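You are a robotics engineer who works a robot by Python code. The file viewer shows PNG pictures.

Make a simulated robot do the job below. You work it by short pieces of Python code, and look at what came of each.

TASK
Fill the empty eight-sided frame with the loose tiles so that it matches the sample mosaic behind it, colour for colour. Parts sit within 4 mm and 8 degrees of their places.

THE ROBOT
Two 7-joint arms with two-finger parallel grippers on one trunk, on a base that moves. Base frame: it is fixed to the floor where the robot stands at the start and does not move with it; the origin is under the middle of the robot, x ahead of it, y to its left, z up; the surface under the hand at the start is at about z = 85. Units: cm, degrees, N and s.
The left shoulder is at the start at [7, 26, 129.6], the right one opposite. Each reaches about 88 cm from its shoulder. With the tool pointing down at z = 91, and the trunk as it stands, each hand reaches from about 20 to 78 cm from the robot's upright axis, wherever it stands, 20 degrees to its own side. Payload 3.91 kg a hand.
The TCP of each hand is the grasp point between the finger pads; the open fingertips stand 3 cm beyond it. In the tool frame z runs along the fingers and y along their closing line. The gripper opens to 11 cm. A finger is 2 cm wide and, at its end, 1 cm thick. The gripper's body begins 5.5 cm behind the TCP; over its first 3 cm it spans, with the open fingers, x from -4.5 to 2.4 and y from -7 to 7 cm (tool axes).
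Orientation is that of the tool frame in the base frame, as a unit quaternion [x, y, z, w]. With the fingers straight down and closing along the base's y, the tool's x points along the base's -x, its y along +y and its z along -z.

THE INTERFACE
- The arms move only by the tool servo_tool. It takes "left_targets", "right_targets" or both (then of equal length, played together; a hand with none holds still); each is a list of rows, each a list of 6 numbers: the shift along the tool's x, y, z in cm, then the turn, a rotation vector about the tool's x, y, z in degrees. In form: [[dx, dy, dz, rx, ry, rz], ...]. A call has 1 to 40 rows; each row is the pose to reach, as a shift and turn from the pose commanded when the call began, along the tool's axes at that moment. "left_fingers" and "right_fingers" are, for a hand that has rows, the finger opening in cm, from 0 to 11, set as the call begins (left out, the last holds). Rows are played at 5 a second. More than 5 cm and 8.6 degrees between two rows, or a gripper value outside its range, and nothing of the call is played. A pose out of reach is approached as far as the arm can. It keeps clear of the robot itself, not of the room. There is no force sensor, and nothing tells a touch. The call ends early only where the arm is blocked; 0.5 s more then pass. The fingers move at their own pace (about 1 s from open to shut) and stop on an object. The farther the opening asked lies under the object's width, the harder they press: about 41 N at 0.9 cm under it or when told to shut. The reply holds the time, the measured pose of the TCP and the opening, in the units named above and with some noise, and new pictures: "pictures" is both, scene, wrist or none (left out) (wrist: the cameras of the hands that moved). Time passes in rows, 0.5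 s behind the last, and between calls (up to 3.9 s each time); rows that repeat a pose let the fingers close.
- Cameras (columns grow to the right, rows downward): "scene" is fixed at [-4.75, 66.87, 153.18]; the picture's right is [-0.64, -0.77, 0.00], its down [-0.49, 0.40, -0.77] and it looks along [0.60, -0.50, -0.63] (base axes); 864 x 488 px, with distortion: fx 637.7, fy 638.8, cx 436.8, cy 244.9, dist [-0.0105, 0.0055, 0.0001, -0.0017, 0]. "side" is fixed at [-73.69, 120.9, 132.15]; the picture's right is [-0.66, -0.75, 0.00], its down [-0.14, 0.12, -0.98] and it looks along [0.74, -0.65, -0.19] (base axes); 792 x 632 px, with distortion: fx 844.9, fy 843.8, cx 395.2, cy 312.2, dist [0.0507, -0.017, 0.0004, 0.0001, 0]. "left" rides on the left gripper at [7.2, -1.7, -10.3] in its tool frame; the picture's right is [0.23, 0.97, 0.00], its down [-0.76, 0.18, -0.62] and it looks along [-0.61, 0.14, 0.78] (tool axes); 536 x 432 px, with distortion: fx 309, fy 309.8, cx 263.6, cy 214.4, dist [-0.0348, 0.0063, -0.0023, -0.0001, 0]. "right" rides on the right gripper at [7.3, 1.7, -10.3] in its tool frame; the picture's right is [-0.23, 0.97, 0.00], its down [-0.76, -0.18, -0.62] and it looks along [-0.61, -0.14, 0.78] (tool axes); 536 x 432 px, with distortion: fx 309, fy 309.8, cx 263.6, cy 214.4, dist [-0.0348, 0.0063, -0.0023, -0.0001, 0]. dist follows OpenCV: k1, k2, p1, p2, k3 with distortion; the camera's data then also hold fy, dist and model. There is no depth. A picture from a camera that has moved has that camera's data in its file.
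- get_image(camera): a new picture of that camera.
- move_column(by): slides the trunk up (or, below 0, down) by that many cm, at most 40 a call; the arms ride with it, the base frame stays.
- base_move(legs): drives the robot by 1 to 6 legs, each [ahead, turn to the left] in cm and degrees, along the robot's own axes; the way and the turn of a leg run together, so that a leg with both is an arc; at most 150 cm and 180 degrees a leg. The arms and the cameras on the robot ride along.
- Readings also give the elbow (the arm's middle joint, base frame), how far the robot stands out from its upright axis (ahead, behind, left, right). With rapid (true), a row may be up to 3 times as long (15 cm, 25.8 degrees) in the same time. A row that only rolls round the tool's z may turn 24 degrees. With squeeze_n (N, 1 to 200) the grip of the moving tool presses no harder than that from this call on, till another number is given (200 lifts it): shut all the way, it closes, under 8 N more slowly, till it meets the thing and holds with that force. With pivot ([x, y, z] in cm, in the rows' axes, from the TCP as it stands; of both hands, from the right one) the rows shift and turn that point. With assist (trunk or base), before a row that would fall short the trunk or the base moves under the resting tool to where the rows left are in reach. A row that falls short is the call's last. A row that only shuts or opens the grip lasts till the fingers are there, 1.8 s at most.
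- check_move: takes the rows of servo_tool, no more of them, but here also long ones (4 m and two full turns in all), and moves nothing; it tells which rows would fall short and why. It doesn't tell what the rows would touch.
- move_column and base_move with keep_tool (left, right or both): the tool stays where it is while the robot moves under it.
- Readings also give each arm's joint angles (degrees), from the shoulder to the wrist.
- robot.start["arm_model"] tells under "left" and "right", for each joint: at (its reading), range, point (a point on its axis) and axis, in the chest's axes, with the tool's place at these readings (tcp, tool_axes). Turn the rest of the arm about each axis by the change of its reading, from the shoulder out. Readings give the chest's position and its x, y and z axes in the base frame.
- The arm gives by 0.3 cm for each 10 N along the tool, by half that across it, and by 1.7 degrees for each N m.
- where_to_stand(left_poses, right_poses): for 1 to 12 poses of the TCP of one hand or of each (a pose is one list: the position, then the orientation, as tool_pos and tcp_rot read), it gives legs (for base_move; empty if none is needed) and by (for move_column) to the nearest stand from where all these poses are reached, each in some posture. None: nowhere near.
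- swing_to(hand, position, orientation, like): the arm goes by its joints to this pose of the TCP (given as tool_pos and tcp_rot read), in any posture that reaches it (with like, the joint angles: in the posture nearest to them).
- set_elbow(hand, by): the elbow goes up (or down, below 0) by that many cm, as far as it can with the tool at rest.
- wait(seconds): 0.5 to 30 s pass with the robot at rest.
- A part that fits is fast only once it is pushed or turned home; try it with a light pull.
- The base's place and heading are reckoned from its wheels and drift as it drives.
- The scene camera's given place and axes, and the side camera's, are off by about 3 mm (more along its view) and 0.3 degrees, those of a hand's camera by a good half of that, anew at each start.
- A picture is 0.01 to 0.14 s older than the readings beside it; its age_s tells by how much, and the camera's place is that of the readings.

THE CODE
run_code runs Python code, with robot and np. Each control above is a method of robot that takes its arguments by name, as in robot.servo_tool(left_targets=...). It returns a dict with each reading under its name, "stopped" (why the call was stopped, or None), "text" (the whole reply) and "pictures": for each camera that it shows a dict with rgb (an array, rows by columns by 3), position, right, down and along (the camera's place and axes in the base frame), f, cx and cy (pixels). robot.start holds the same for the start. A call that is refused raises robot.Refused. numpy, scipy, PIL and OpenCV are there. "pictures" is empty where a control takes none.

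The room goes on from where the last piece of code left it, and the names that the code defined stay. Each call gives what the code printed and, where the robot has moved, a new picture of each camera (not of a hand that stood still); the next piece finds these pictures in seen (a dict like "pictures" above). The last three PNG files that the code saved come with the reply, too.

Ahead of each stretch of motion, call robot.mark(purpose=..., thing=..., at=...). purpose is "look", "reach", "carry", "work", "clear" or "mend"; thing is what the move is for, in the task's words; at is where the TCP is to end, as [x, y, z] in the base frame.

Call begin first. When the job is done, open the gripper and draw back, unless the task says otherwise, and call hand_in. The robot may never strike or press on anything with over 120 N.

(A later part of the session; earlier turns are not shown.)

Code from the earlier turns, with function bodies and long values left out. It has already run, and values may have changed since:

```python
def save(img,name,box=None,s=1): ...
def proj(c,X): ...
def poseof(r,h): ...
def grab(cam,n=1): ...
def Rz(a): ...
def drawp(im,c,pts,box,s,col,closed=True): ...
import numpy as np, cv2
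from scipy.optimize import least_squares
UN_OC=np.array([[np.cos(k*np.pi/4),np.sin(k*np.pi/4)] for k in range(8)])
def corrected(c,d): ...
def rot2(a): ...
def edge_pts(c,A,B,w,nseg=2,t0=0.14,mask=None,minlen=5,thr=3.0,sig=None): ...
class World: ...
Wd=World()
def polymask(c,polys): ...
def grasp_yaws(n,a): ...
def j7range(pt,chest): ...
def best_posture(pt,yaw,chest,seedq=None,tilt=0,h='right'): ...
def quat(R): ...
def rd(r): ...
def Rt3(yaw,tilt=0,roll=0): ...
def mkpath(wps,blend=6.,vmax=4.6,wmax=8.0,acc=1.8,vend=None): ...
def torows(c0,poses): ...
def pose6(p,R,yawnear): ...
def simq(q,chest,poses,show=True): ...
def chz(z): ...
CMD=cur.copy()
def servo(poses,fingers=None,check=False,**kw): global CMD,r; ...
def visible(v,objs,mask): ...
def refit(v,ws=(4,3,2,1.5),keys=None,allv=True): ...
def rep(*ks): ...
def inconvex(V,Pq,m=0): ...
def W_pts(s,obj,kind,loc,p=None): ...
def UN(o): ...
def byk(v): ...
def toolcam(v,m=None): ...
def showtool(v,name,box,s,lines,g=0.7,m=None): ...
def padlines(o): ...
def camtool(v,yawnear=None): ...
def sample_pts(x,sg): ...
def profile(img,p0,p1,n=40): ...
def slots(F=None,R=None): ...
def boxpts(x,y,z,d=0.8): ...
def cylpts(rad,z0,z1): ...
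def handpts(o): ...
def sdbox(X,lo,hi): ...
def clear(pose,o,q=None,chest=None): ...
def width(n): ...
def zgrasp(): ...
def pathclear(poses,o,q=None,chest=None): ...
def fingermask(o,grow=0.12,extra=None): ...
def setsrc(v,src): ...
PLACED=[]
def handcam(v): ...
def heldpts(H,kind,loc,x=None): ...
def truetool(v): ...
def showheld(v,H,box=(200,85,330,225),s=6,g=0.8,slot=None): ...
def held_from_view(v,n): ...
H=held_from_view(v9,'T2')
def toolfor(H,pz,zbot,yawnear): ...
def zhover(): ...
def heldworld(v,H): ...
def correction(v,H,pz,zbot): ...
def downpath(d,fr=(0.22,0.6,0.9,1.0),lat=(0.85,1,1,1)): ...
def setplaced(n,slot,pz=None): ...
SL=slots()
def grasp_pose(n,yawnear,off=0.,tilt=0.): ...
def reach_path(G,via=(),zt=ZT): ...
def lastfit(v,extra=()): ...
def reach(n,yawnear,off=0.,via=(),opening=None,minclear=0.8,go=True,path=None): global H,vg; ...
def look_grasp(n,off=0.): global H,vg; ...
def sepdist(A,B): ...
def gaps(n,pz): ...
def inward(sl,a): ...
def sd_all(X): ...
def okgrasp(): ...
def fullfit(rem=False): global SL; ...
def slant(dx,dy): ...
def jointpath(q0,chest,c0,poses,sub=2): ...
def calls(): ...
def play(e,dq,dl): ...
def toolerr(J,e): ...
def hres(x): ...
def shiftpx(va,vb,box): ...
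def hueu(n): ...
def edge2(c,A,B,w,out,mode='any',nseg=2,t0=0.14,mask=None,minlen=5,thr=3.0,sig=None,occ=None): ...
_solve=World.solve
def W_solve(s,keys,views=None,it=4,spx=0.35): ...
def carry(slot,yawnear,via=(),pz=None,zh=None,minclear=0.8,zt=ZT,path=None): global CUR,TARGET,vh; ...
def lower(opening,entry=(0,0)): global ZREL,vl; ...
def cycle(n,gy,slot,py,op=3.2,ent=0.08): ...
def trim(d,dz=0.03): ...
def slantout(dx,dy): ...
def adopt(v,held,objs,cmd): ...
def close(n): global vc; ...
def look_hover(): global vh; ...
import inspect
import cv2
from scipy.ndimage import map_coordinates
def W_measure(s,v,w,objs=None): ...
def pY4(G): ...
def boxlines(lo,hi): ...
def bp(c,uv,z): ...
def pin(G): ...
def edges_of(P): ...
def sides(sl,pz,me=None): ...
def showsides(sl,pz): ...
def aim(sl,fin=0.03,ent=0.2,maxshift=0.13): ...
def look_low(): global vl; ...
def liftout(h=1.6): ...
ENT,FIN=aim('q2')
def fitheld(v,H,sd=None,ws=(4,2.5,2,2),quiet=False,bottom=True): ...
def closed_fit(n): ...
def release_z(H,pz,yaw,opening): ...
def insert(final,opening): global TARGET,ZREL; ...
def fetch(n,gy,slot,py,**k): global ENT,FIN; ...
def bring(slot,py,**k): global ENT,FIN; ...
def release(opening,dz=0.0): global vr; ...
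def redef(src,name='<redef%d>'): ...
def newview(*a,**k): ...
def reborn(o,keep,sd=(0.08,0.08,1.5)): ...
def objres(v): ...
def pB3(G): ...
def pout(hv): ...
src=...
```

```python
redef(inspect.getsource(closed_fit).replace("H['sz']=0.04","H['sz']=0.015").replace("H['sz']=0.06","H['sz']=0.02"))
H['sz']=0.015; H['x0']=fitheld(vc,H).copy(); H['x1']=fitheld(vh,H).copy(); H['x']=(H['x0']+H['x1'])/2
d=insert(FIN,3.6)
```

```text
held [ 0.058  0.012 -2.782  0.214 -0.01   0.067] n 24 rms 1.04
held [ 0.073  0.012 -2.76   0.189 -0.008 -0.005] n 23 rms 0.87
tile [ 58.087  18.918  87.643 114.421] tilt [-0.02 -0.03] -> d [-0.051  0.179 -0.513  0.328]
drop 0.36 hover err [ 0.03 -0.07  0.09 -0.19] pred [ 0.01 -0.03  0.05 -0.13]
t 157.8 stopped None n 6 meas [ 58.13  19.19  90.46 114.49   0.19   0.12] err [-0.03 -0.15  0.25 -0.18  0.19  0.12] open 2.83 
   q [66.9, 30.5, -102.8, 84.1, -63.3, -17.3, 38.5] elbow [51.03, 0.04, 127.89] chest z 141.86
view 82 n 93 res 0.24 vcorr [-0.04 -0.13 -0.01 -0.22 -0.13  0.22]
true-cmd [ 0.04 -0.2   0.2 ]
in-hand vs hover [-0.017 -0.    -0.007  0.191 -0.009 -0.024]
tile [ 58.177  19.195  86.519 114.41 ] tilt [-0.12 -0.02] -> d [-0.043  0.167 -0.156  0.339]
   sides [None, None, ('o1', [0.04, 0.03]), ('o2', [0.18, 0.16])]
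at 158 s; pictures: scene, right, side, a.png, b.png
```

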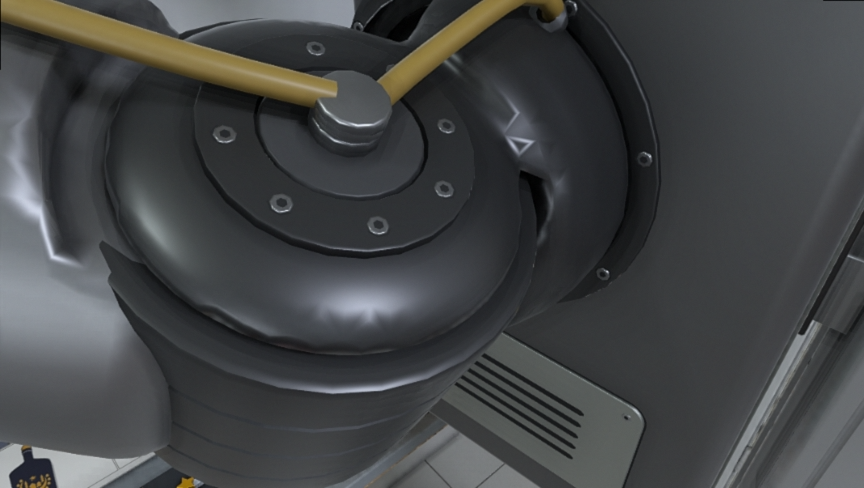

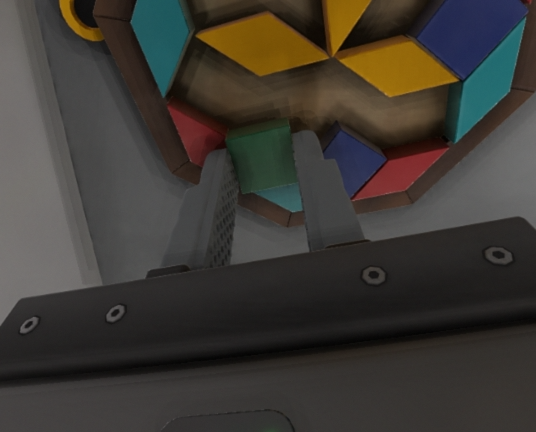

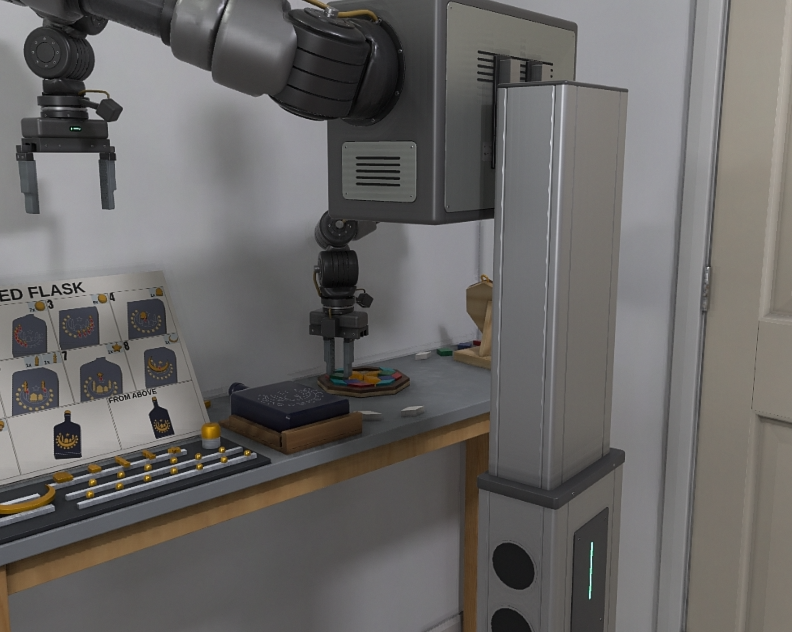

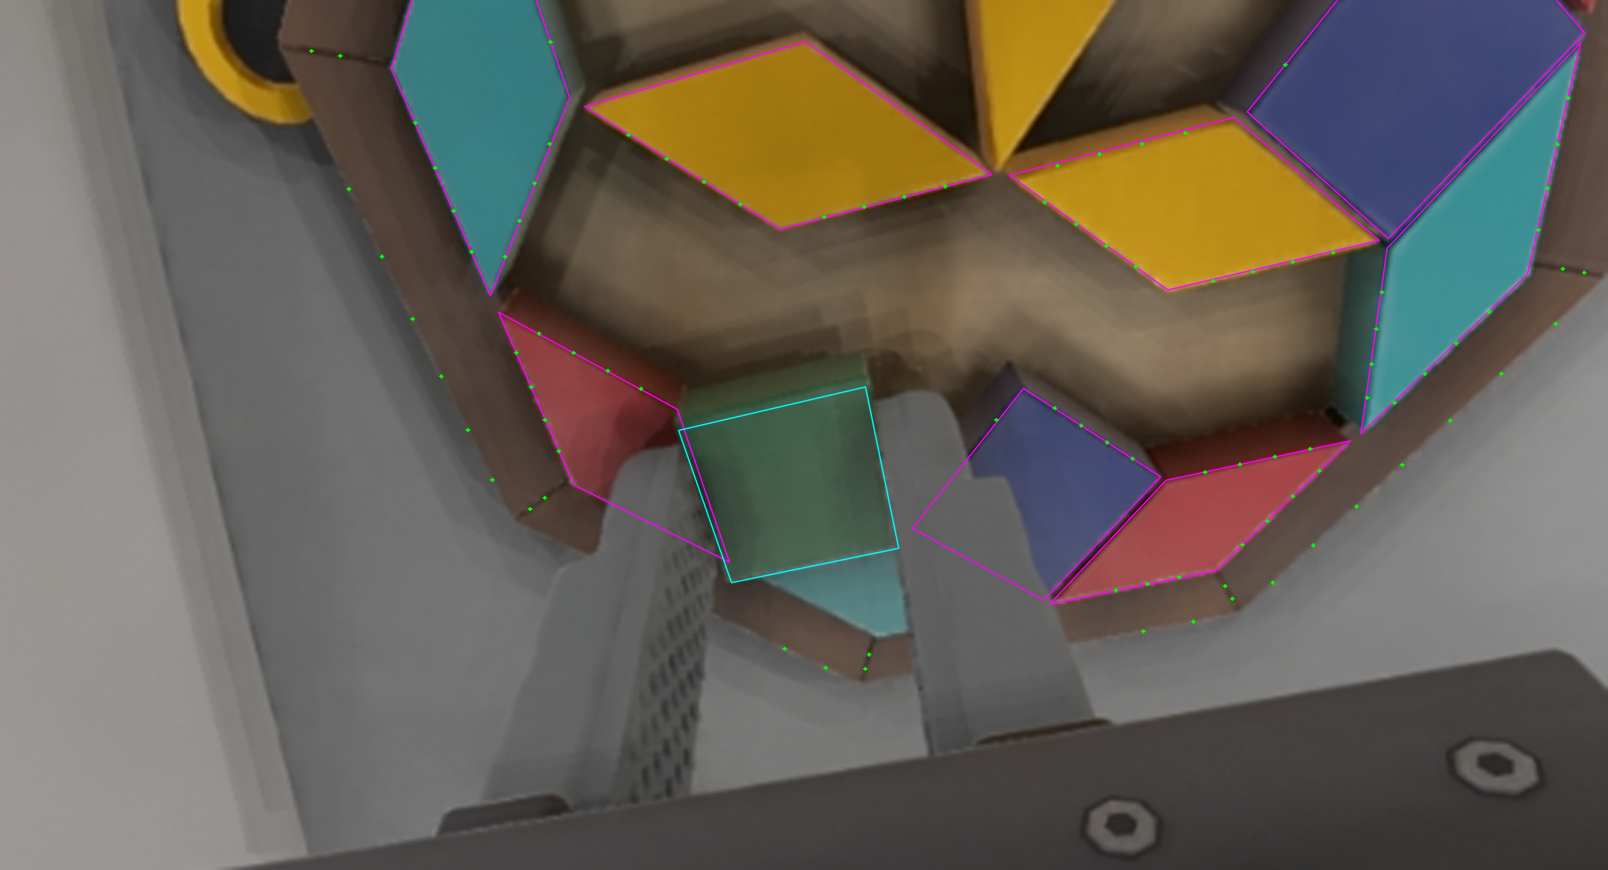

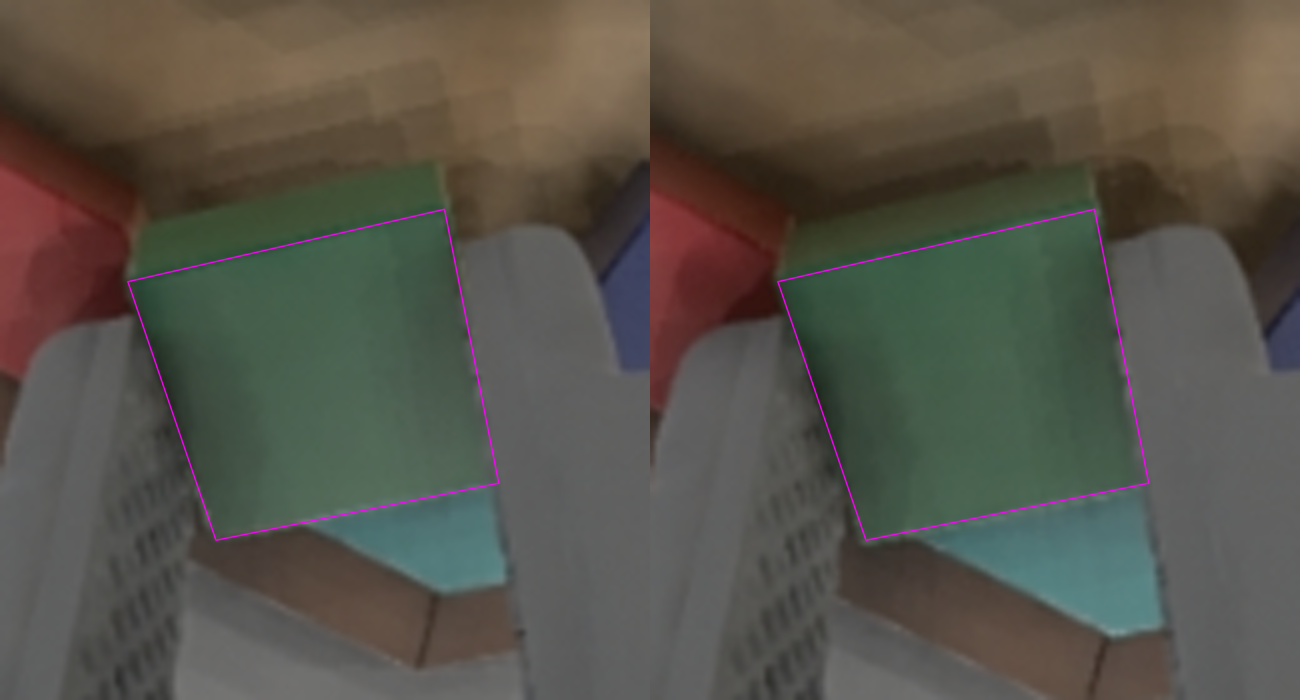

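```python
d=trim(np.array([-0.045,0.14,0,0.2]),-0.08); hw,_=heldworld(vl,H); showsides(CUR,hw[[0,1,3]])
```

```text
t 158.4 stopped None n 3 meas [ 58.05  19.35  90.17 114.75   0.32  -0.07] err [-0.07 -0.13  0.04 -0.13  0.32 -0.07] open 2.83 
   q [66.7, 30.2, -103.0, 84.0, -63.2, -17.6, 38.4] elbow [50.87, -0.21, 127.51] chest z 141.84
view 83 n 92 res 0.3 vcorr [-0.01 -0.18 -0.13 -0.16 -0.24  0.37]
true-cmd [ 0.03 -0.31  0.04]
in-hand vs hover [-0.013 -0.    -0.007  0.266 -0.013 -0.039]
tile [ 58.116  19.214  86.28  114.543] tilt [-0.06  0.18] -> d [0.018 0.148 0.083 0.206]
   sides [None, None, ('o1', [0.08, 0.08]), ('o2', [0.14, 0.12])]
at 158 s; pictures: scene, side, a.png, b.png
```

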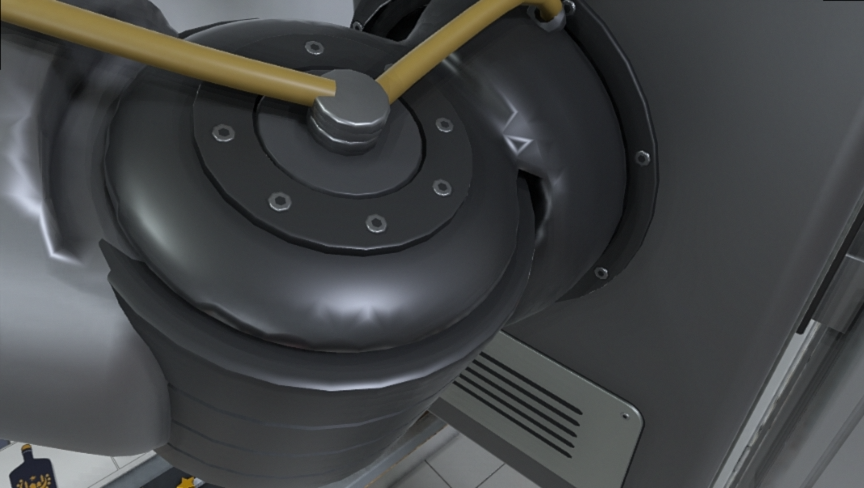

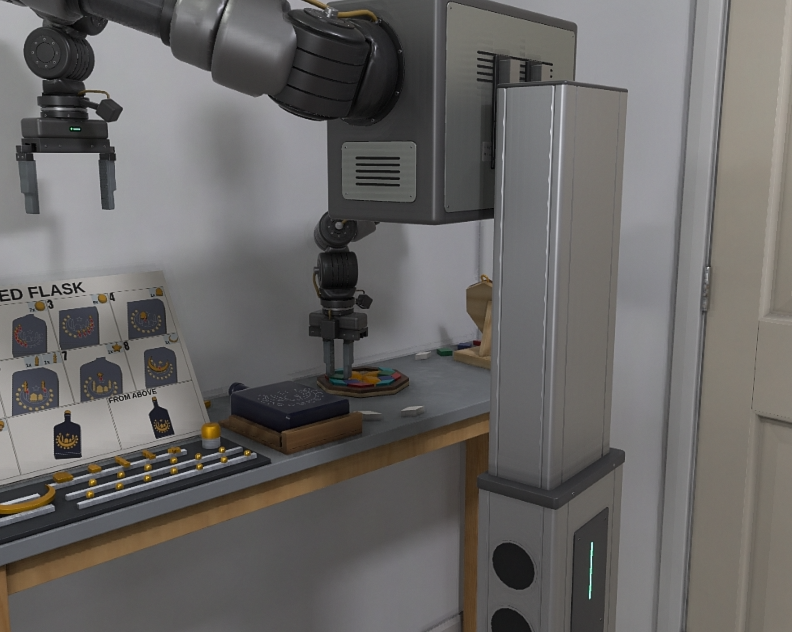

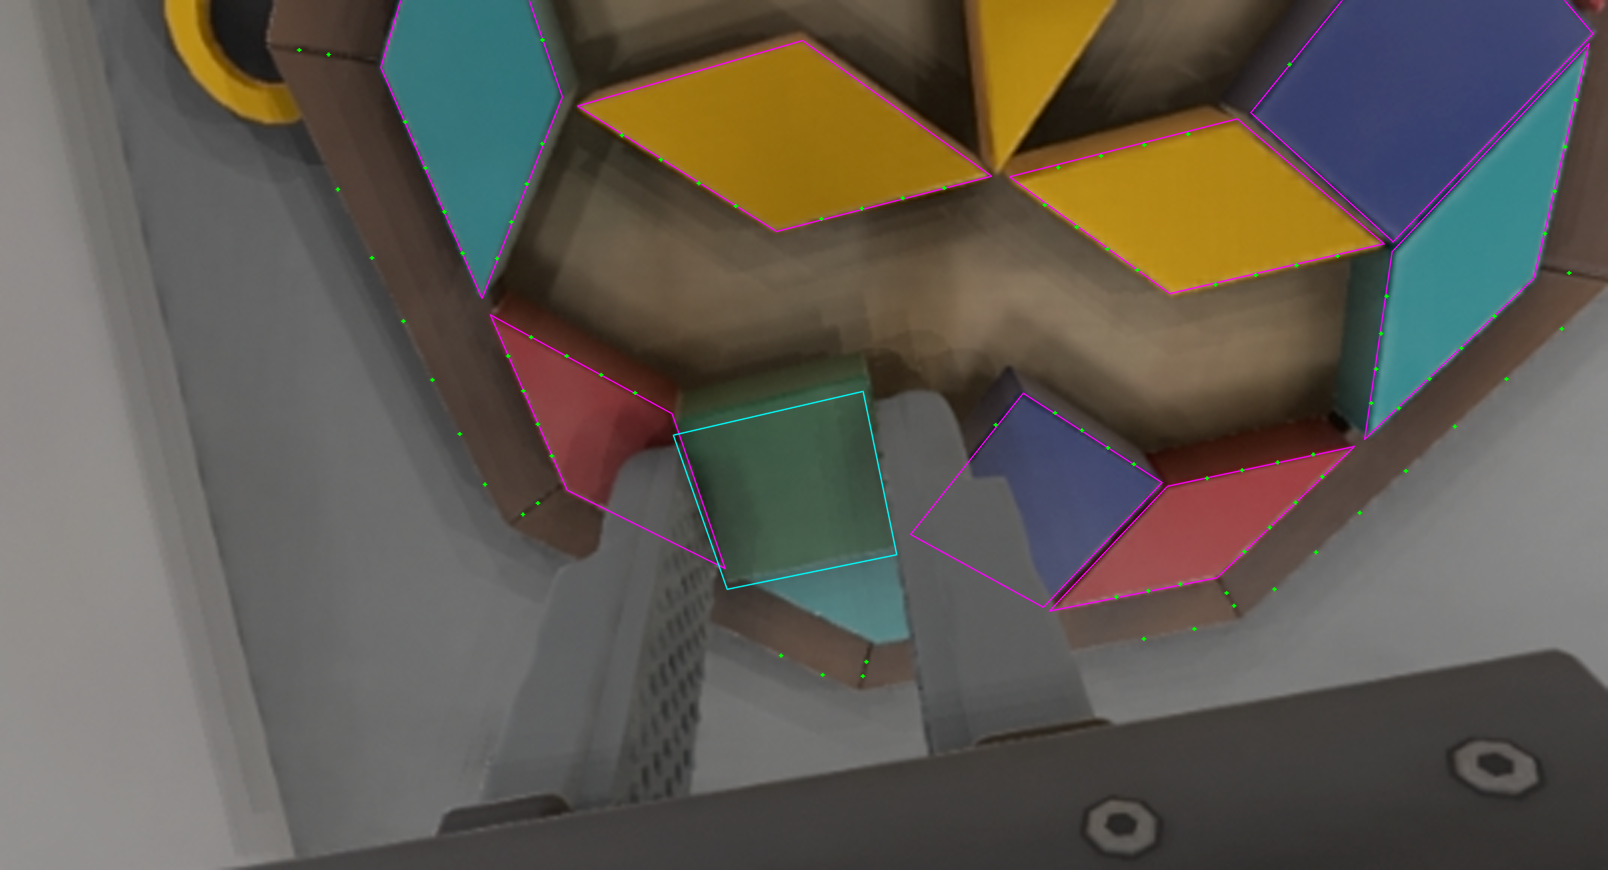

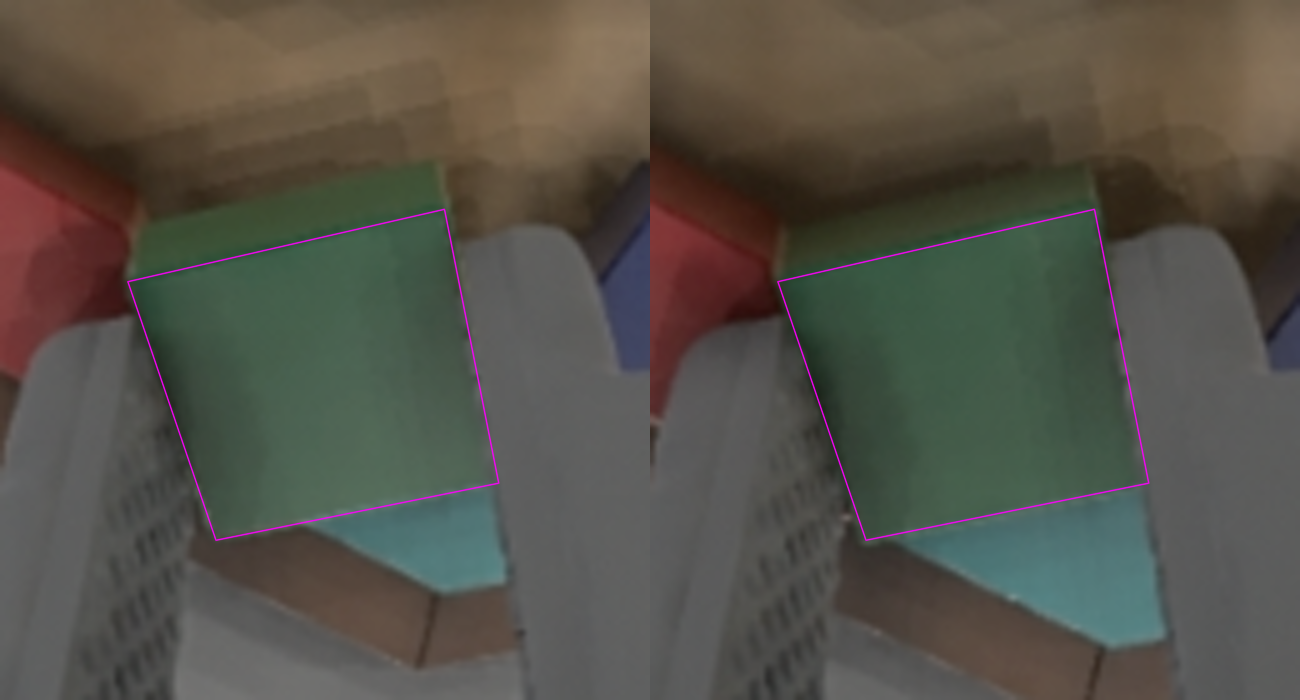

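```python
sv=[u for u in Wd.views if u['cam']=='side']; print(len(sv),[u['id'] for u in sv])
s_now=grab('side',6); s0=sv[0] if sv else robot.start['pictures']['side']
A=s0['rgb'].astype(np.float32); B=s_now['rgb'].astype(np.float32)
box=(305,355,425,405)
save(np.concatenate([cv2.resize(I[box[1]:box[3],box[0]:box[2]],None,fx=10,fy=10,interpolation=cv2.INTER_CUBIC) for I in(A,B)],0).clip(0,255).astype(np.uint8),'b.png')
def shift(A,B,mask):
    a=cv2.GaussianBlur(A,(0,0),0.7); b=cv2.GaussianBlur(B,(0,0),0.7); ys,xs=np.nonzero(mask)
    def f(p):
        bb=np.stack([map_coordinates(b[...,k],[ys+p[1],xs+p[0]],order=3) for k in range(3)],1); return (bb*p[2:5]+p[5]-a[ys,xs]).ravel()
    return least_squares(f,[0,0,1,1,1,0],diff_step=None,x_scale=[1,1,.1,.1,.1,10],loss='soft_l1',f_scale=4).x[:2]
cs=Wd.cam(s0) if sv else s0
m=np.zeros(A.shape[:2],np.uint8); Pt=proj(cs,Wd.pts('F','ot',UN_OC)); Pb=proj(cs,Wd.pts('F','ob',UN_OC))
for i in(2,3,4,5):
    j=(i+1)%8; cv2.fillConvexPoly(m,np.round([Pt[i],Pt[j],Pb[j],Pb[i]]).astype(np.int32),1)
m=cv2.dilate(m,np.ones((5,5)))>0; m[:,:350]=False
m2=np.zeros_like(m); m2[420:445,250:360]=True
print('frame',shift(A,B,m),'flask box',shift(A,B,m2))
c0=np.r_[Wd.p['F'][:2],86]; print('px per cm x',proj(cs,np.array([c0+[1,0,0]]))-proj(cs,np.array([c0])),'y',proj(cs,np.array([c0+[0,1,0]]))-proj(cs,np.array([c0])))
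```

```text
0 []
frame [-0.19  0.24] flask box [-0.27  0.76]
px per cm x [[-3.08 -0.97]] y [[-3.78  0.86]]
at 158 s; pictures: b.png
```

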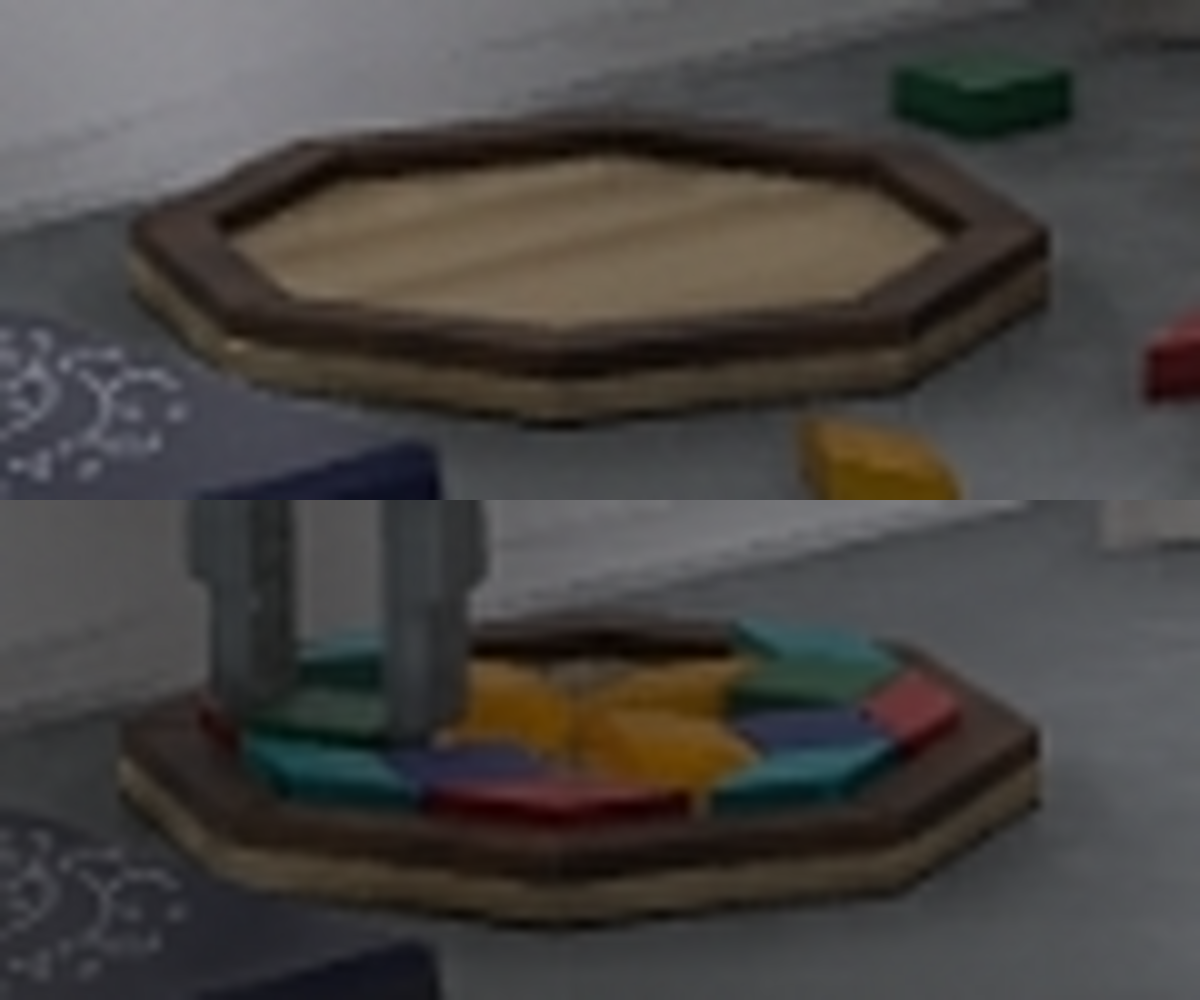

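```python
d=trim(np.array([-0.14,-0.04,0,0.0]),0.06); hw,_=heldworld(vl,H); showsides(CUR,hw[[0,1,3]]); print(gaps('G2',hw[[0,1,3]])['wall'])
for v in Wd.views[-44:]:
    if 'cmd' in v and v['objs'] and np.linalg.norm(v['cmd'][:2]-Wd.p['F'][:2])<8:
        pt,RH=truetool(v); pr,Rr=poseof(v['rd'],'right'); ty=np.degrees(np.arctan2(RH[1,0],RH[0,0]))
        print(v['id'],v['cmd'][:4].round(1),'true-read',np.array2string(pt-pr,precision=2),'true-cmd',np.array2string(pt-v['cmd'][:3],precision=2),'yaw true-read %.2f true-cmd %.2f'%(ty-pose6(pr,Rr,v['cmd'][3])[3],ty-v['cmd'][3]))
```

```text
t 159.1 stopped None n 3 meas [ 57.98  19.43  90.17 114.75   0.32  -0.07] err [ 0.   -0.01 -0.02 -0.13  0.32 -0.07] open 2.83 
   q [66.7, 30.3, -102.9, 84.3, -63.3, -17.6, 38.5] elbow [50.93, -0.04, 127.7] chest z 141.84
view 84 n 93 res 0.3 vcorr [-0.01 -0.2  -0.21 -0.15 -0.28  0.5 ]
true-cmd [ 0.11 -0.25  0.04]
in-hand vs hover [-0.016 -0.    -0.008  0.023  0.003 -0.029]
tile [ 58.054  19.235  86.334 114.445] tilt [0.01 0.16] -> d [0.079 0.126 0.029 0.303]
   sides [None, None, ('o1', [0.13, 0.12]), ('o2', [0.1, 0.07])]
[0.072, 2.16]
41 [59.3 14.4 91.2 24.7] true-read [-0.08  0.03  0.01] true-cmd [0.02 0.06 0.02] yaw true-read 0.03 true-cmd 0.06
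42 [59.3 14.4 89.7 24.6] true-read [-0.13  0.01  0.03] true-cmd [-0.07  0.05  0.2 ] yaw true-read -0.01 true-cmd 0.06
44 [59.3 14.4 89.8 24.4] true-read [-0.12 -0.    0.04] true-cmd [-0.03  0.04  0.11] yaw true-read -0.04 true-cmd 0.24
45 [59.3 14.5 89.8 24.2] true-read [ 0.01 -0.07  0.09] true-cmd [-0.02  0.14  0.09] yaw true-read 0.09 true-cmd -0.02
46 [59.3 14.5 89.8 24.2] true-read [ 0.01 -0.07  0.09] true-cmd [-0.02  0.14  0.09] yaw true-read 0.09 true-cmd -0.02
47 [59.3 14.4 89.8 24.3] true-read [-0.09 -0.1  -0.01] true-cmd [-0.06  0.14  0.07] yaw true-read 0.06 true-cmd -0.16
48 [59.3 14.4 89.8 24.3] true-read [-0.09 -0.1  -0.01] true-cmd [-0.03  0.14  0.04] yaw true-read 0.03 true-cmd -0.18
51 [53.6 14.1 91.3 24.4] true-read [-0.07 -0.01 -0.07] true-cmd [-0.09  0.06 -0.04] yaw true-read -0.05 true-cmd 0.01
52 [53.6 14.1 89.8 24.3] true-read [-0.06  0.01 -0.04] true-cmd [-0.    0.02  0.04] yaw true-read -0.06 true-cmd 0.09
53 [53.5 14.2 89.8 24.3] true-read [ 0.03 -0.09  0.03] true-cmd [-0.01  0.02  0.03] yaw true-read -0.06 true-cmd 0.09
54 [53.5 14.2 89.8 24.3] true-read [ 0.03 -0.09  0.03] true-cmd [-0.    0.04  0.02] yaw true-read -0.05 true-cmd 0.10
59 [56.5 11.5 91.2 69.9] true-read [-0.13  0.07  0.  ] true-cmd [0.09 0.1  0.05] yaw true-read -0.02 true-cmd 0.13
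60 [56.5 11.5 90.2 69.6] true-read [-0.1   0.01 -0.04] true-cmd [-0.02  0.06 -0.02] yaw true-read -0.07 true-cmd 0.35
61 [56.5 11.6 89.8 69.5] true-read [-0.03 -0.05 -0.09] true-cmd [-0.    0.2  -0.04] yaw true-read 0.04 true-cmd 0.06
62 [56.5 11.6 89.8 69.5] true-read [-0.04 -0.05 -0.08] true-cmd [ 0.02  0.14 -0.07] yaw true-read 0.04 true-cmd 0.06
65 [54.2 18.8 91.3 70. ] true-read [ 0.11 -0.03  0.11] true-cmd [-0.01  0.01  0.03] yaw true-read 0.09 true-cmd 0.32
66 [54.1 19.1 90.2 69.6] true-read [-0.08 -0.11  0.04] true-cmd [ 0.04 -0.06 -0.04] yaw true-read 0.14 true-cmd 0.15
67 [54.1 19.1 90.2 69.6] true-read [ 0.09 -0.11  0.07] true-cmd [ 0.05 -0.14 -0.04] yaw true-read -0.09 true-cmd -0.08
68 [54.1 19.1 90.2 69.6] true-read [ 0.03 -0.19 -0.09] true-cmd [ 0.06 -0.1   0.05] yaw true-read -0.08 true-cmd -0.07
71 [ 54.5   9.6  91.2 114.2] true-read [0.06 0.06 0.05] true-cmd [ 0.03 -0.02  0.05] yaw true-read -0.28 true-cmd -0.16
72 [ 54.5   9.5  90.2 114.4] true-read [ 0.02 -0.12  0.06] true-cmd [-0.01  0.04 -0.03] yaw true-read -0.31 true-cmd -0.35
73 [ 54.5   9.5  90.3 114.4] true-read [ 0.01 -0.14 -0.1 ] true-cmd [-0.05 -0.01 -0.03] yaw true-read -0.35 true-cmd -0.38
76 [ 51.7  12.1  91.4 159.6] true-read [ 0.05 -0.14 -0.11] true-cmd [-0.03 -0.1   0.01] yaw true-read -0.24 true-cmd -0.27
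77 [ 51.5  12.3  90.2 159.9] true-read [ 0.03 -0.13  0.05] true-cmd [ 0.01 -0.04  0.07] yaw true-read -0.19 true-cmd -0.02
78 [ 51.5  12.3  90.2 159.9] true-read [ 0.05 -0.12  0.03] true-cmd [-0.03 -0.13  0.1 ] yaw true-read -0.21 true-cmd -0.03
81 [ 58.1  18.9  91.5 114.4] true-read [ 0.18 -0.06  0.04] true-cmd [ 0.03 -0.08  0.09] yaw true-read -0.28 true-cmd -0.19
82 [ 58.2  19.3  90.2 114.7] true-read [ 0.08 -0.05 -0.04] true-cmd [ 0.04 -0.2   0.2 ] yaw true-read -0.29 true-cmd -0.47
83 [ 58.1  19.5  90.1 114.9] true-read [ 0.1  -0.18  0.01] true-cmd [ 0.03 -0.31  0.04] yaw true-read -0.41 true-cmd -0.54
84 [ 58.   19.4  90.2 114.9] true-read [ 0.11 -0.24  0.06] true-cmd [ 0.11 -0.25  0.04] yaw true-read -0.51 true-cmd -0.64
at 159 s; pictures: scene, side, a.png, b.png
```

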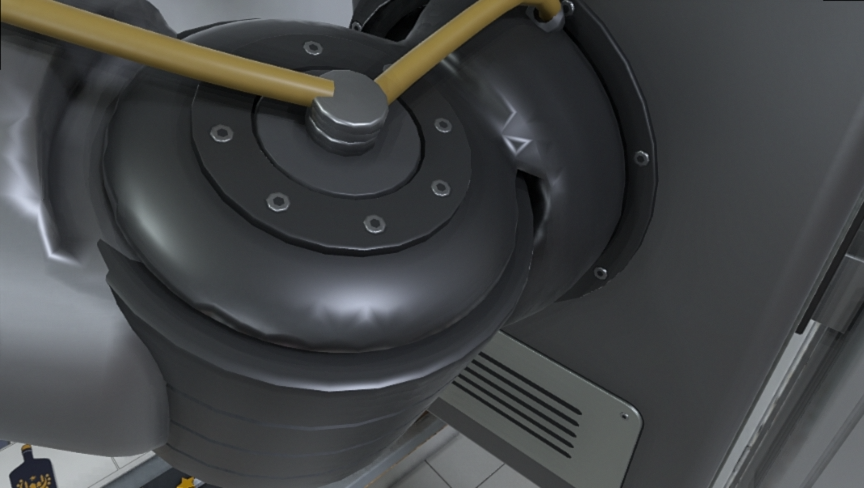

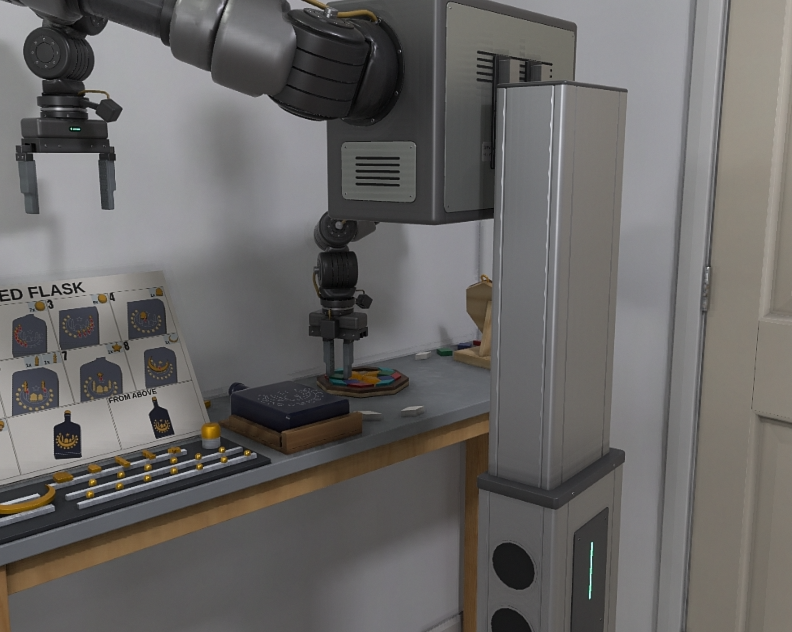

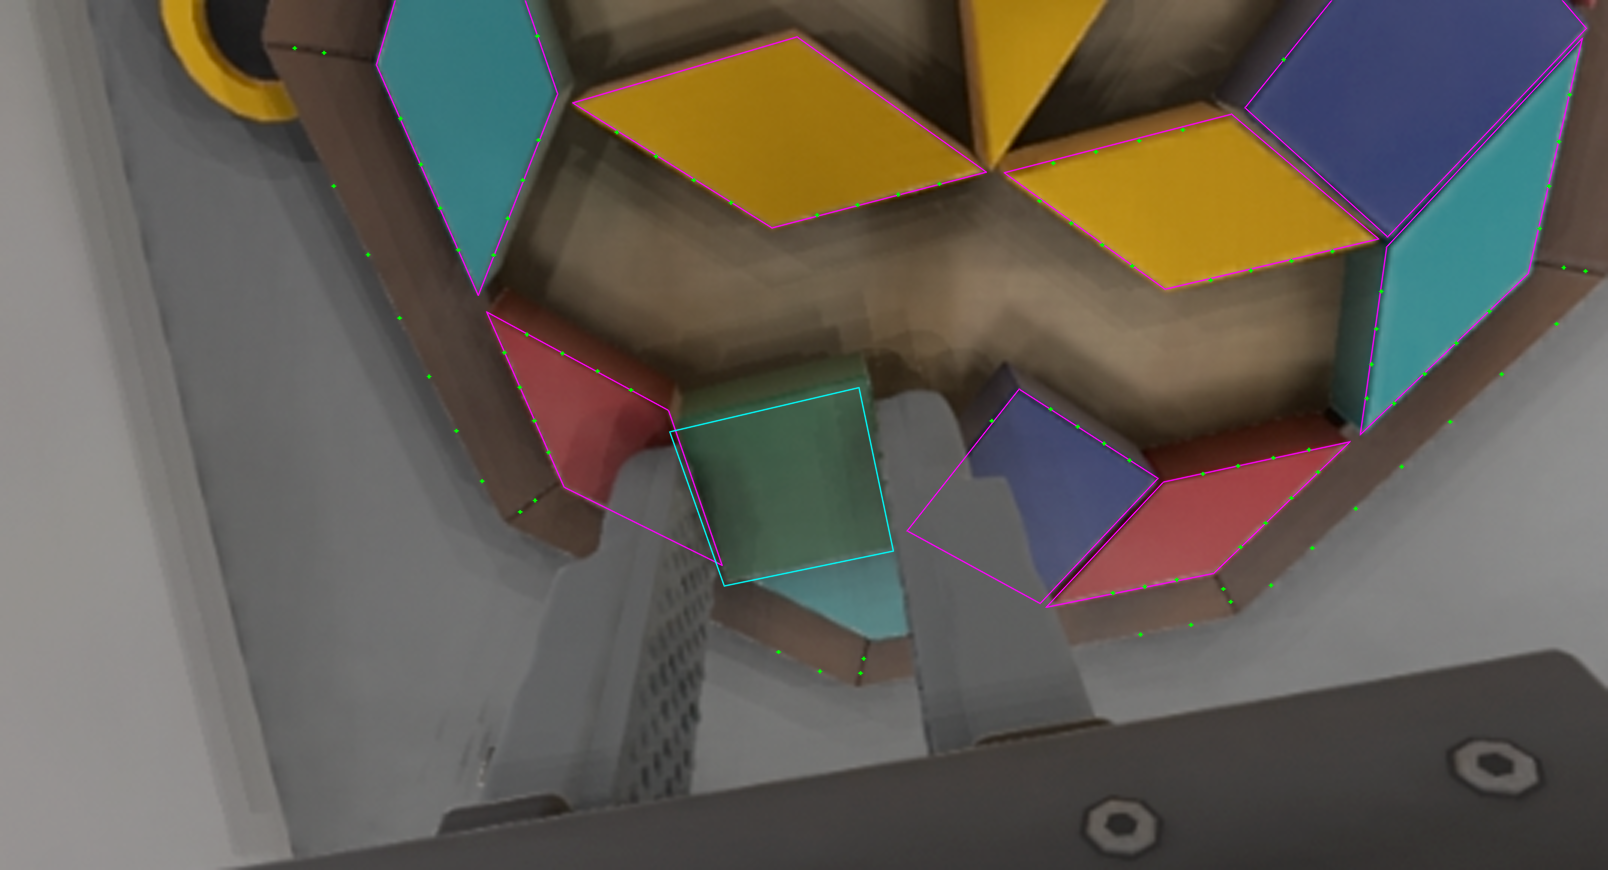

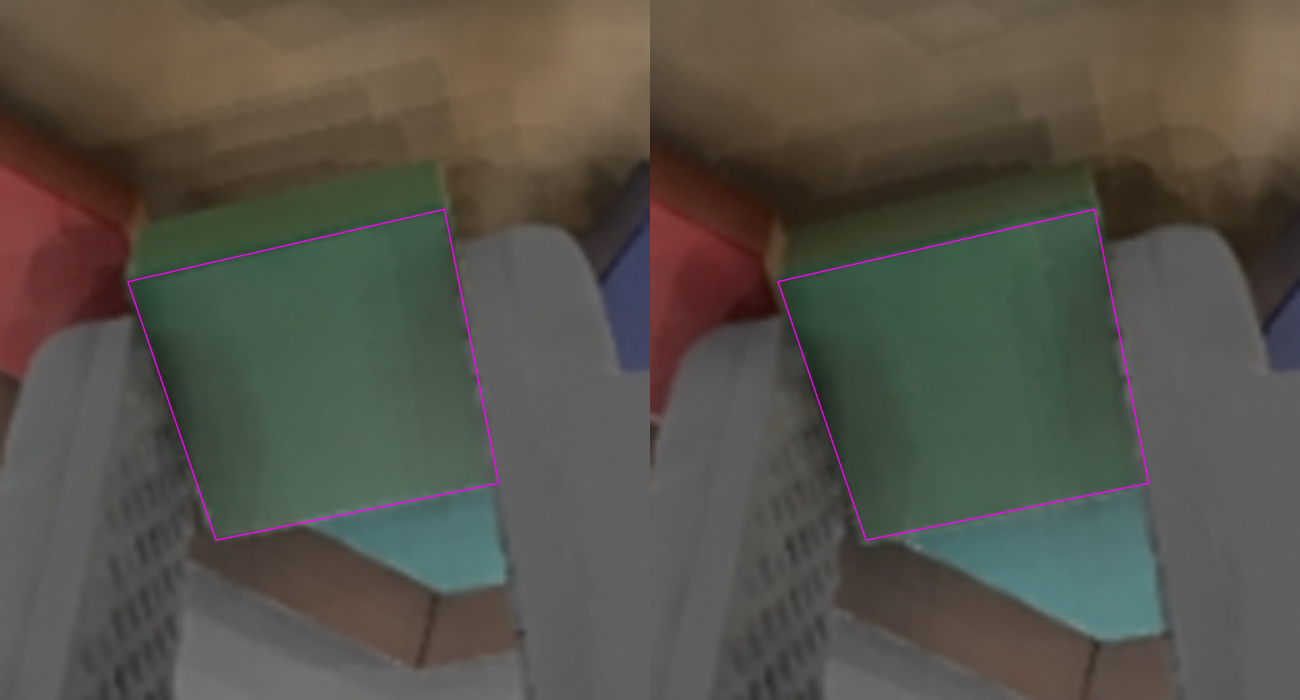

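```python
release(3.6,0.04)
pt,RH=truetool(vr); pr,Rr=poseof(vr['rd'],'right'); print('true-read',pt-pr,'true-cmd',pt-CMD[:3])
Wd.solve(['v_%d'%u['id'] for u in Wd.views[-22:] if u['objs']]+PLACED,it=2)
for sl in('s1','s2','s3','s5','s7','q0','q3','q6','q7'):
    print(sl,end=''); showsides(sl,SL[sl][1])
```

```text
t 159.7 stopped None n 1 meas [ 58.06  19.56  90.43 114.91   0.25   0.03] err [0.08 0.12 0.2  0.03 0.25 0.03] open 3.63 
   q [66.8, 30.3, -102.8, 84.3, -63.4, -17.6, 38.5] elbow [51.13, 0.05, 127.46] chest z 141.84
view 85 n 36 res 1.64 vcorr [-0.02 -0.06 -0.05  0.13 -0.03 -0.03]
placed G2f q1 moved at release [0. 0. 0.] off slot [-0.018  0.038 -0.313]
   sides [None, None, ('o1', [0.13, 0.12]), ('o2', [0.1, 0.07])]
true-read [ 0.05 -0.1  -0.01] true-cmd [0.13 0.03 0.18]
s1   sides [('q1', [0.16, 0.17]), None, ('s0', [0.05, 0.05]), None]
s2   sides [('q2', [0.05, 0.06]), None, None, ('q1', [0.11, 0.13])]
s3   sides [None, ('s4', [0.07, 0.05]), None, ('q2', [0.1, 0.1])]
s5   sides [('q5', [0.16, 0.16]), ('s6', [0.07, 0.09]), ('s4', [0.15, 0.12]), ('q4', [0.14, 0.17])]
s7   sides [None, ('s0', [0.16, 0.16]), ('s6', [-0.02, -0.0]), None]
q0   sides [None, ('s0', [0.06, 0.05]), ('o0', [0.15, 0.15]), ('o1', [0.11, 0.12])]
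q3   sides [('s4', [0.11, 0.09]), None, ('o3', [0.11, 0.09]), ('o4', [0.05, 0.05])]
q6   sides [None, ('s6', [0.15, 0.17]), ('o6', [0.12, 0.13]), None]
q7   sides [('s0', [0.17, 0.17]), None, None, ('o0', [0.13, 0.13])]
at 160 s; pictures: scene, right, side, c.png
```

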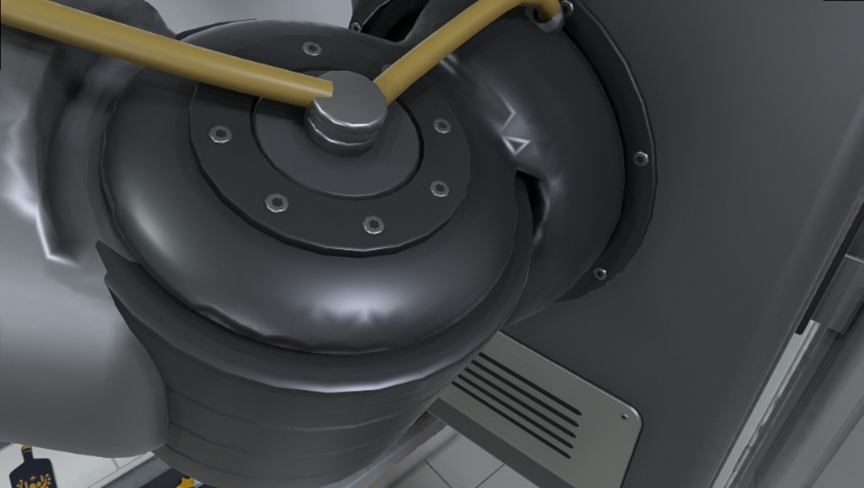

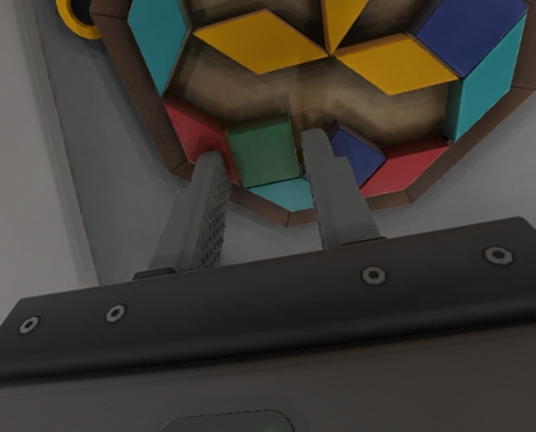

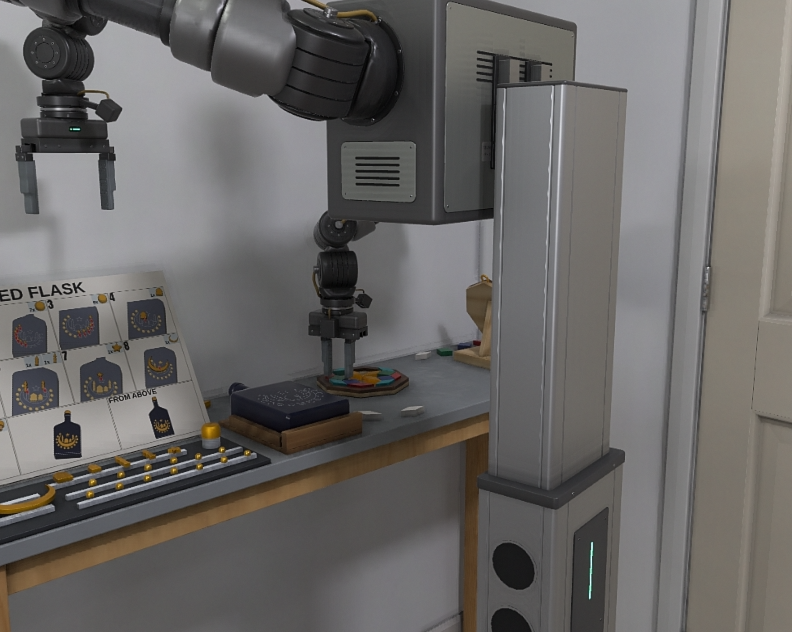

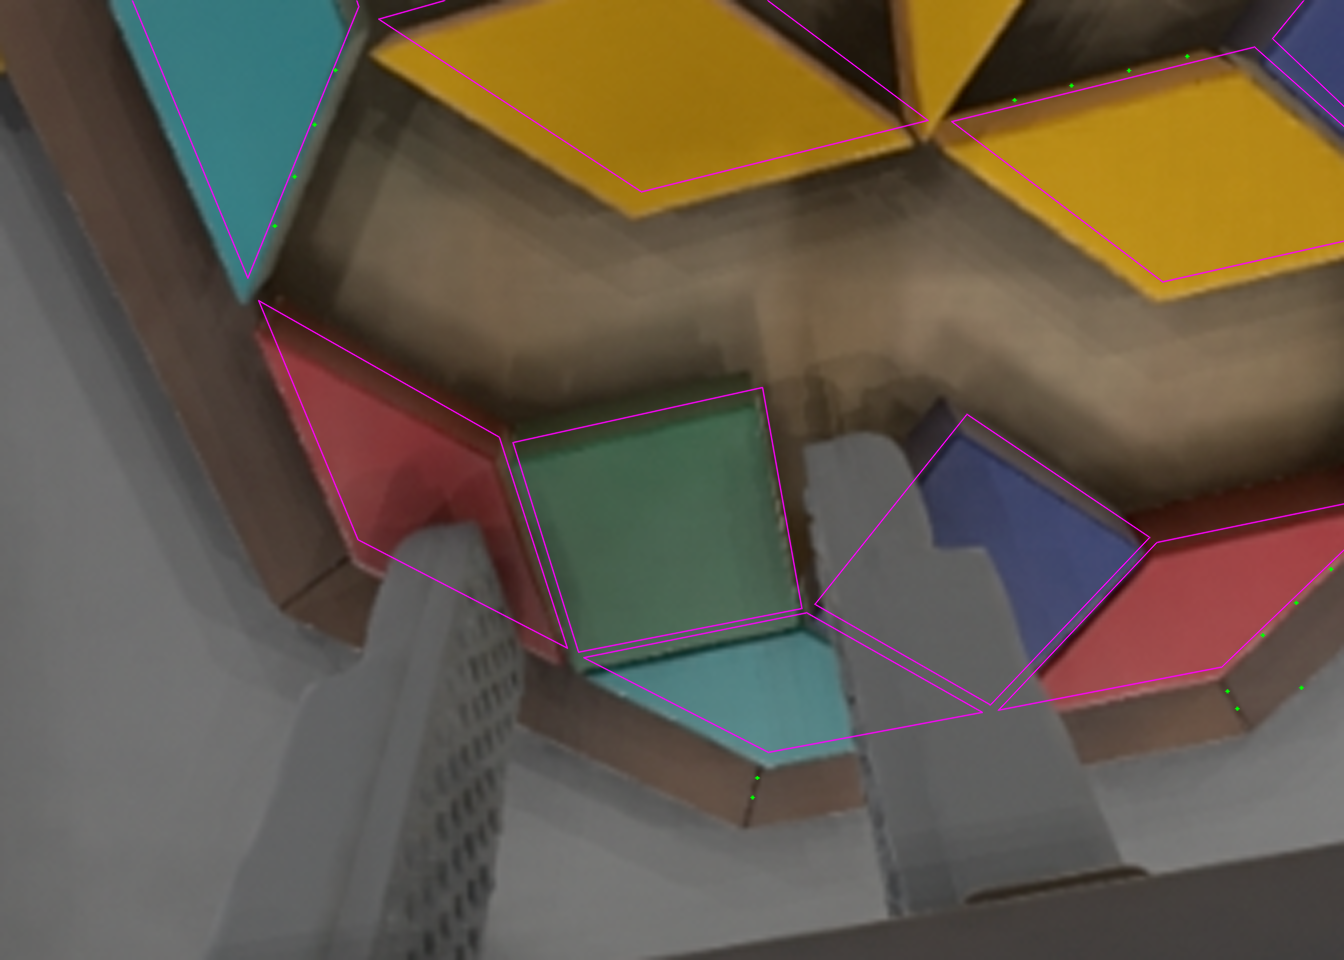

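```python
print(vars(Wd).keys()); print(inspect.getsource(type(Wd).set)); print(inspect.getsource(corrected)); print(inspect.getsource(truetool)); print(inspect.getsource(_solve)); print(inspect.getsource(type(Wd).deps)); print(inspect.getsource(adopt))
```

```text
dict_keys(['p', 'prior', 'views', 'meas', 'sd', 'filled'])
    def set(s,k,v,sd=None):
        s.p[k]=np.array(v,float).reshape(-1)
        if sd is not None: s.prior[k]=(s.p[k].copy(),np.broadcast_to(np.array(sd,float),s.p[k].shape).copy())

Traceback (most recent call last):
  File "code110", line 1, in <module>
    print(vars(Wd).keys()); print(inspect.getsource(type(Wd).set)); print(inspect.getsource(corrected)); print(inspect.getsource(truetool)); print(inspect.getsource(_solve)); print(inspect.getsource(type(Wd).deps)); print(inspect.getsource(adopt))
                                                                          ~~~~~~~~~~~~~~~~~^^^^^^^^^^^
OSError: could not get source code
at 160 s; pictures: none, as the robot has not moved
```

```python
u=Wd.views[84]; a=corrected(u,np.array([1,0,0,0,0,0.])); print(a['position']-u['position'],u['right'],u['down'],u['along'])
print({k:(v[0].round(2),v[1].round(2)) for k,v in Wd.prior.items() if not k.startswith('v_') and k in('F','zt','fz','s','h','fr','m_right','G2f','W2','T1f')})
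print([(u['id'],u['cam'],u['shift']) for u in Wd.views[:8]])
```

```text
[-0.98 -0.2  -0.  ] [-0.98 -0.2  -0.  ] [-0.16  0.77  0.62] [-0.13  0.61 -0.79]
{'W2': (array([38.69, 28.24, 33.34]), array([ 2.,  2., 20.])), 'F': (array([56.71, 14.37,  2.35]), array([ 2.,  2., 20.])), 'fr': (array([7.6, 9.2]), array([0.5, 0.5])), 'fz': (array([86.4, 85.8]), array([0.5, 0.5])), 'zt': (array([85.]), array([0.3])), 'h': (array([1.15]), array([0.3])), 's': (array([2.85, 2.85]), array([0.2, 0.2])), 'm_right': (array([0., 0., 0., 0., 0., 0.]), array([0.17, 0.17, 0.17, 0.17, 0.17, 0.17])), 'T1f': (array([63.  , 14.58, 92.3 ]), array([0.15, 0.15, 3.  ])), 'G2f': (array([ 58.05,  19.24, 114.45]), array([0.15, 0.15, 3.  ]))}
[(0, 'right', 'sh'), (1, 'left', 'sh'), (2, 'scene', 'sh'), (3, 'right', 'sh'), (4, 'right', None), (5, 'right', None), (6, 'right', None), (7, 'right', None)]
at 160 s; pictures: none, as the robot has not moved
```

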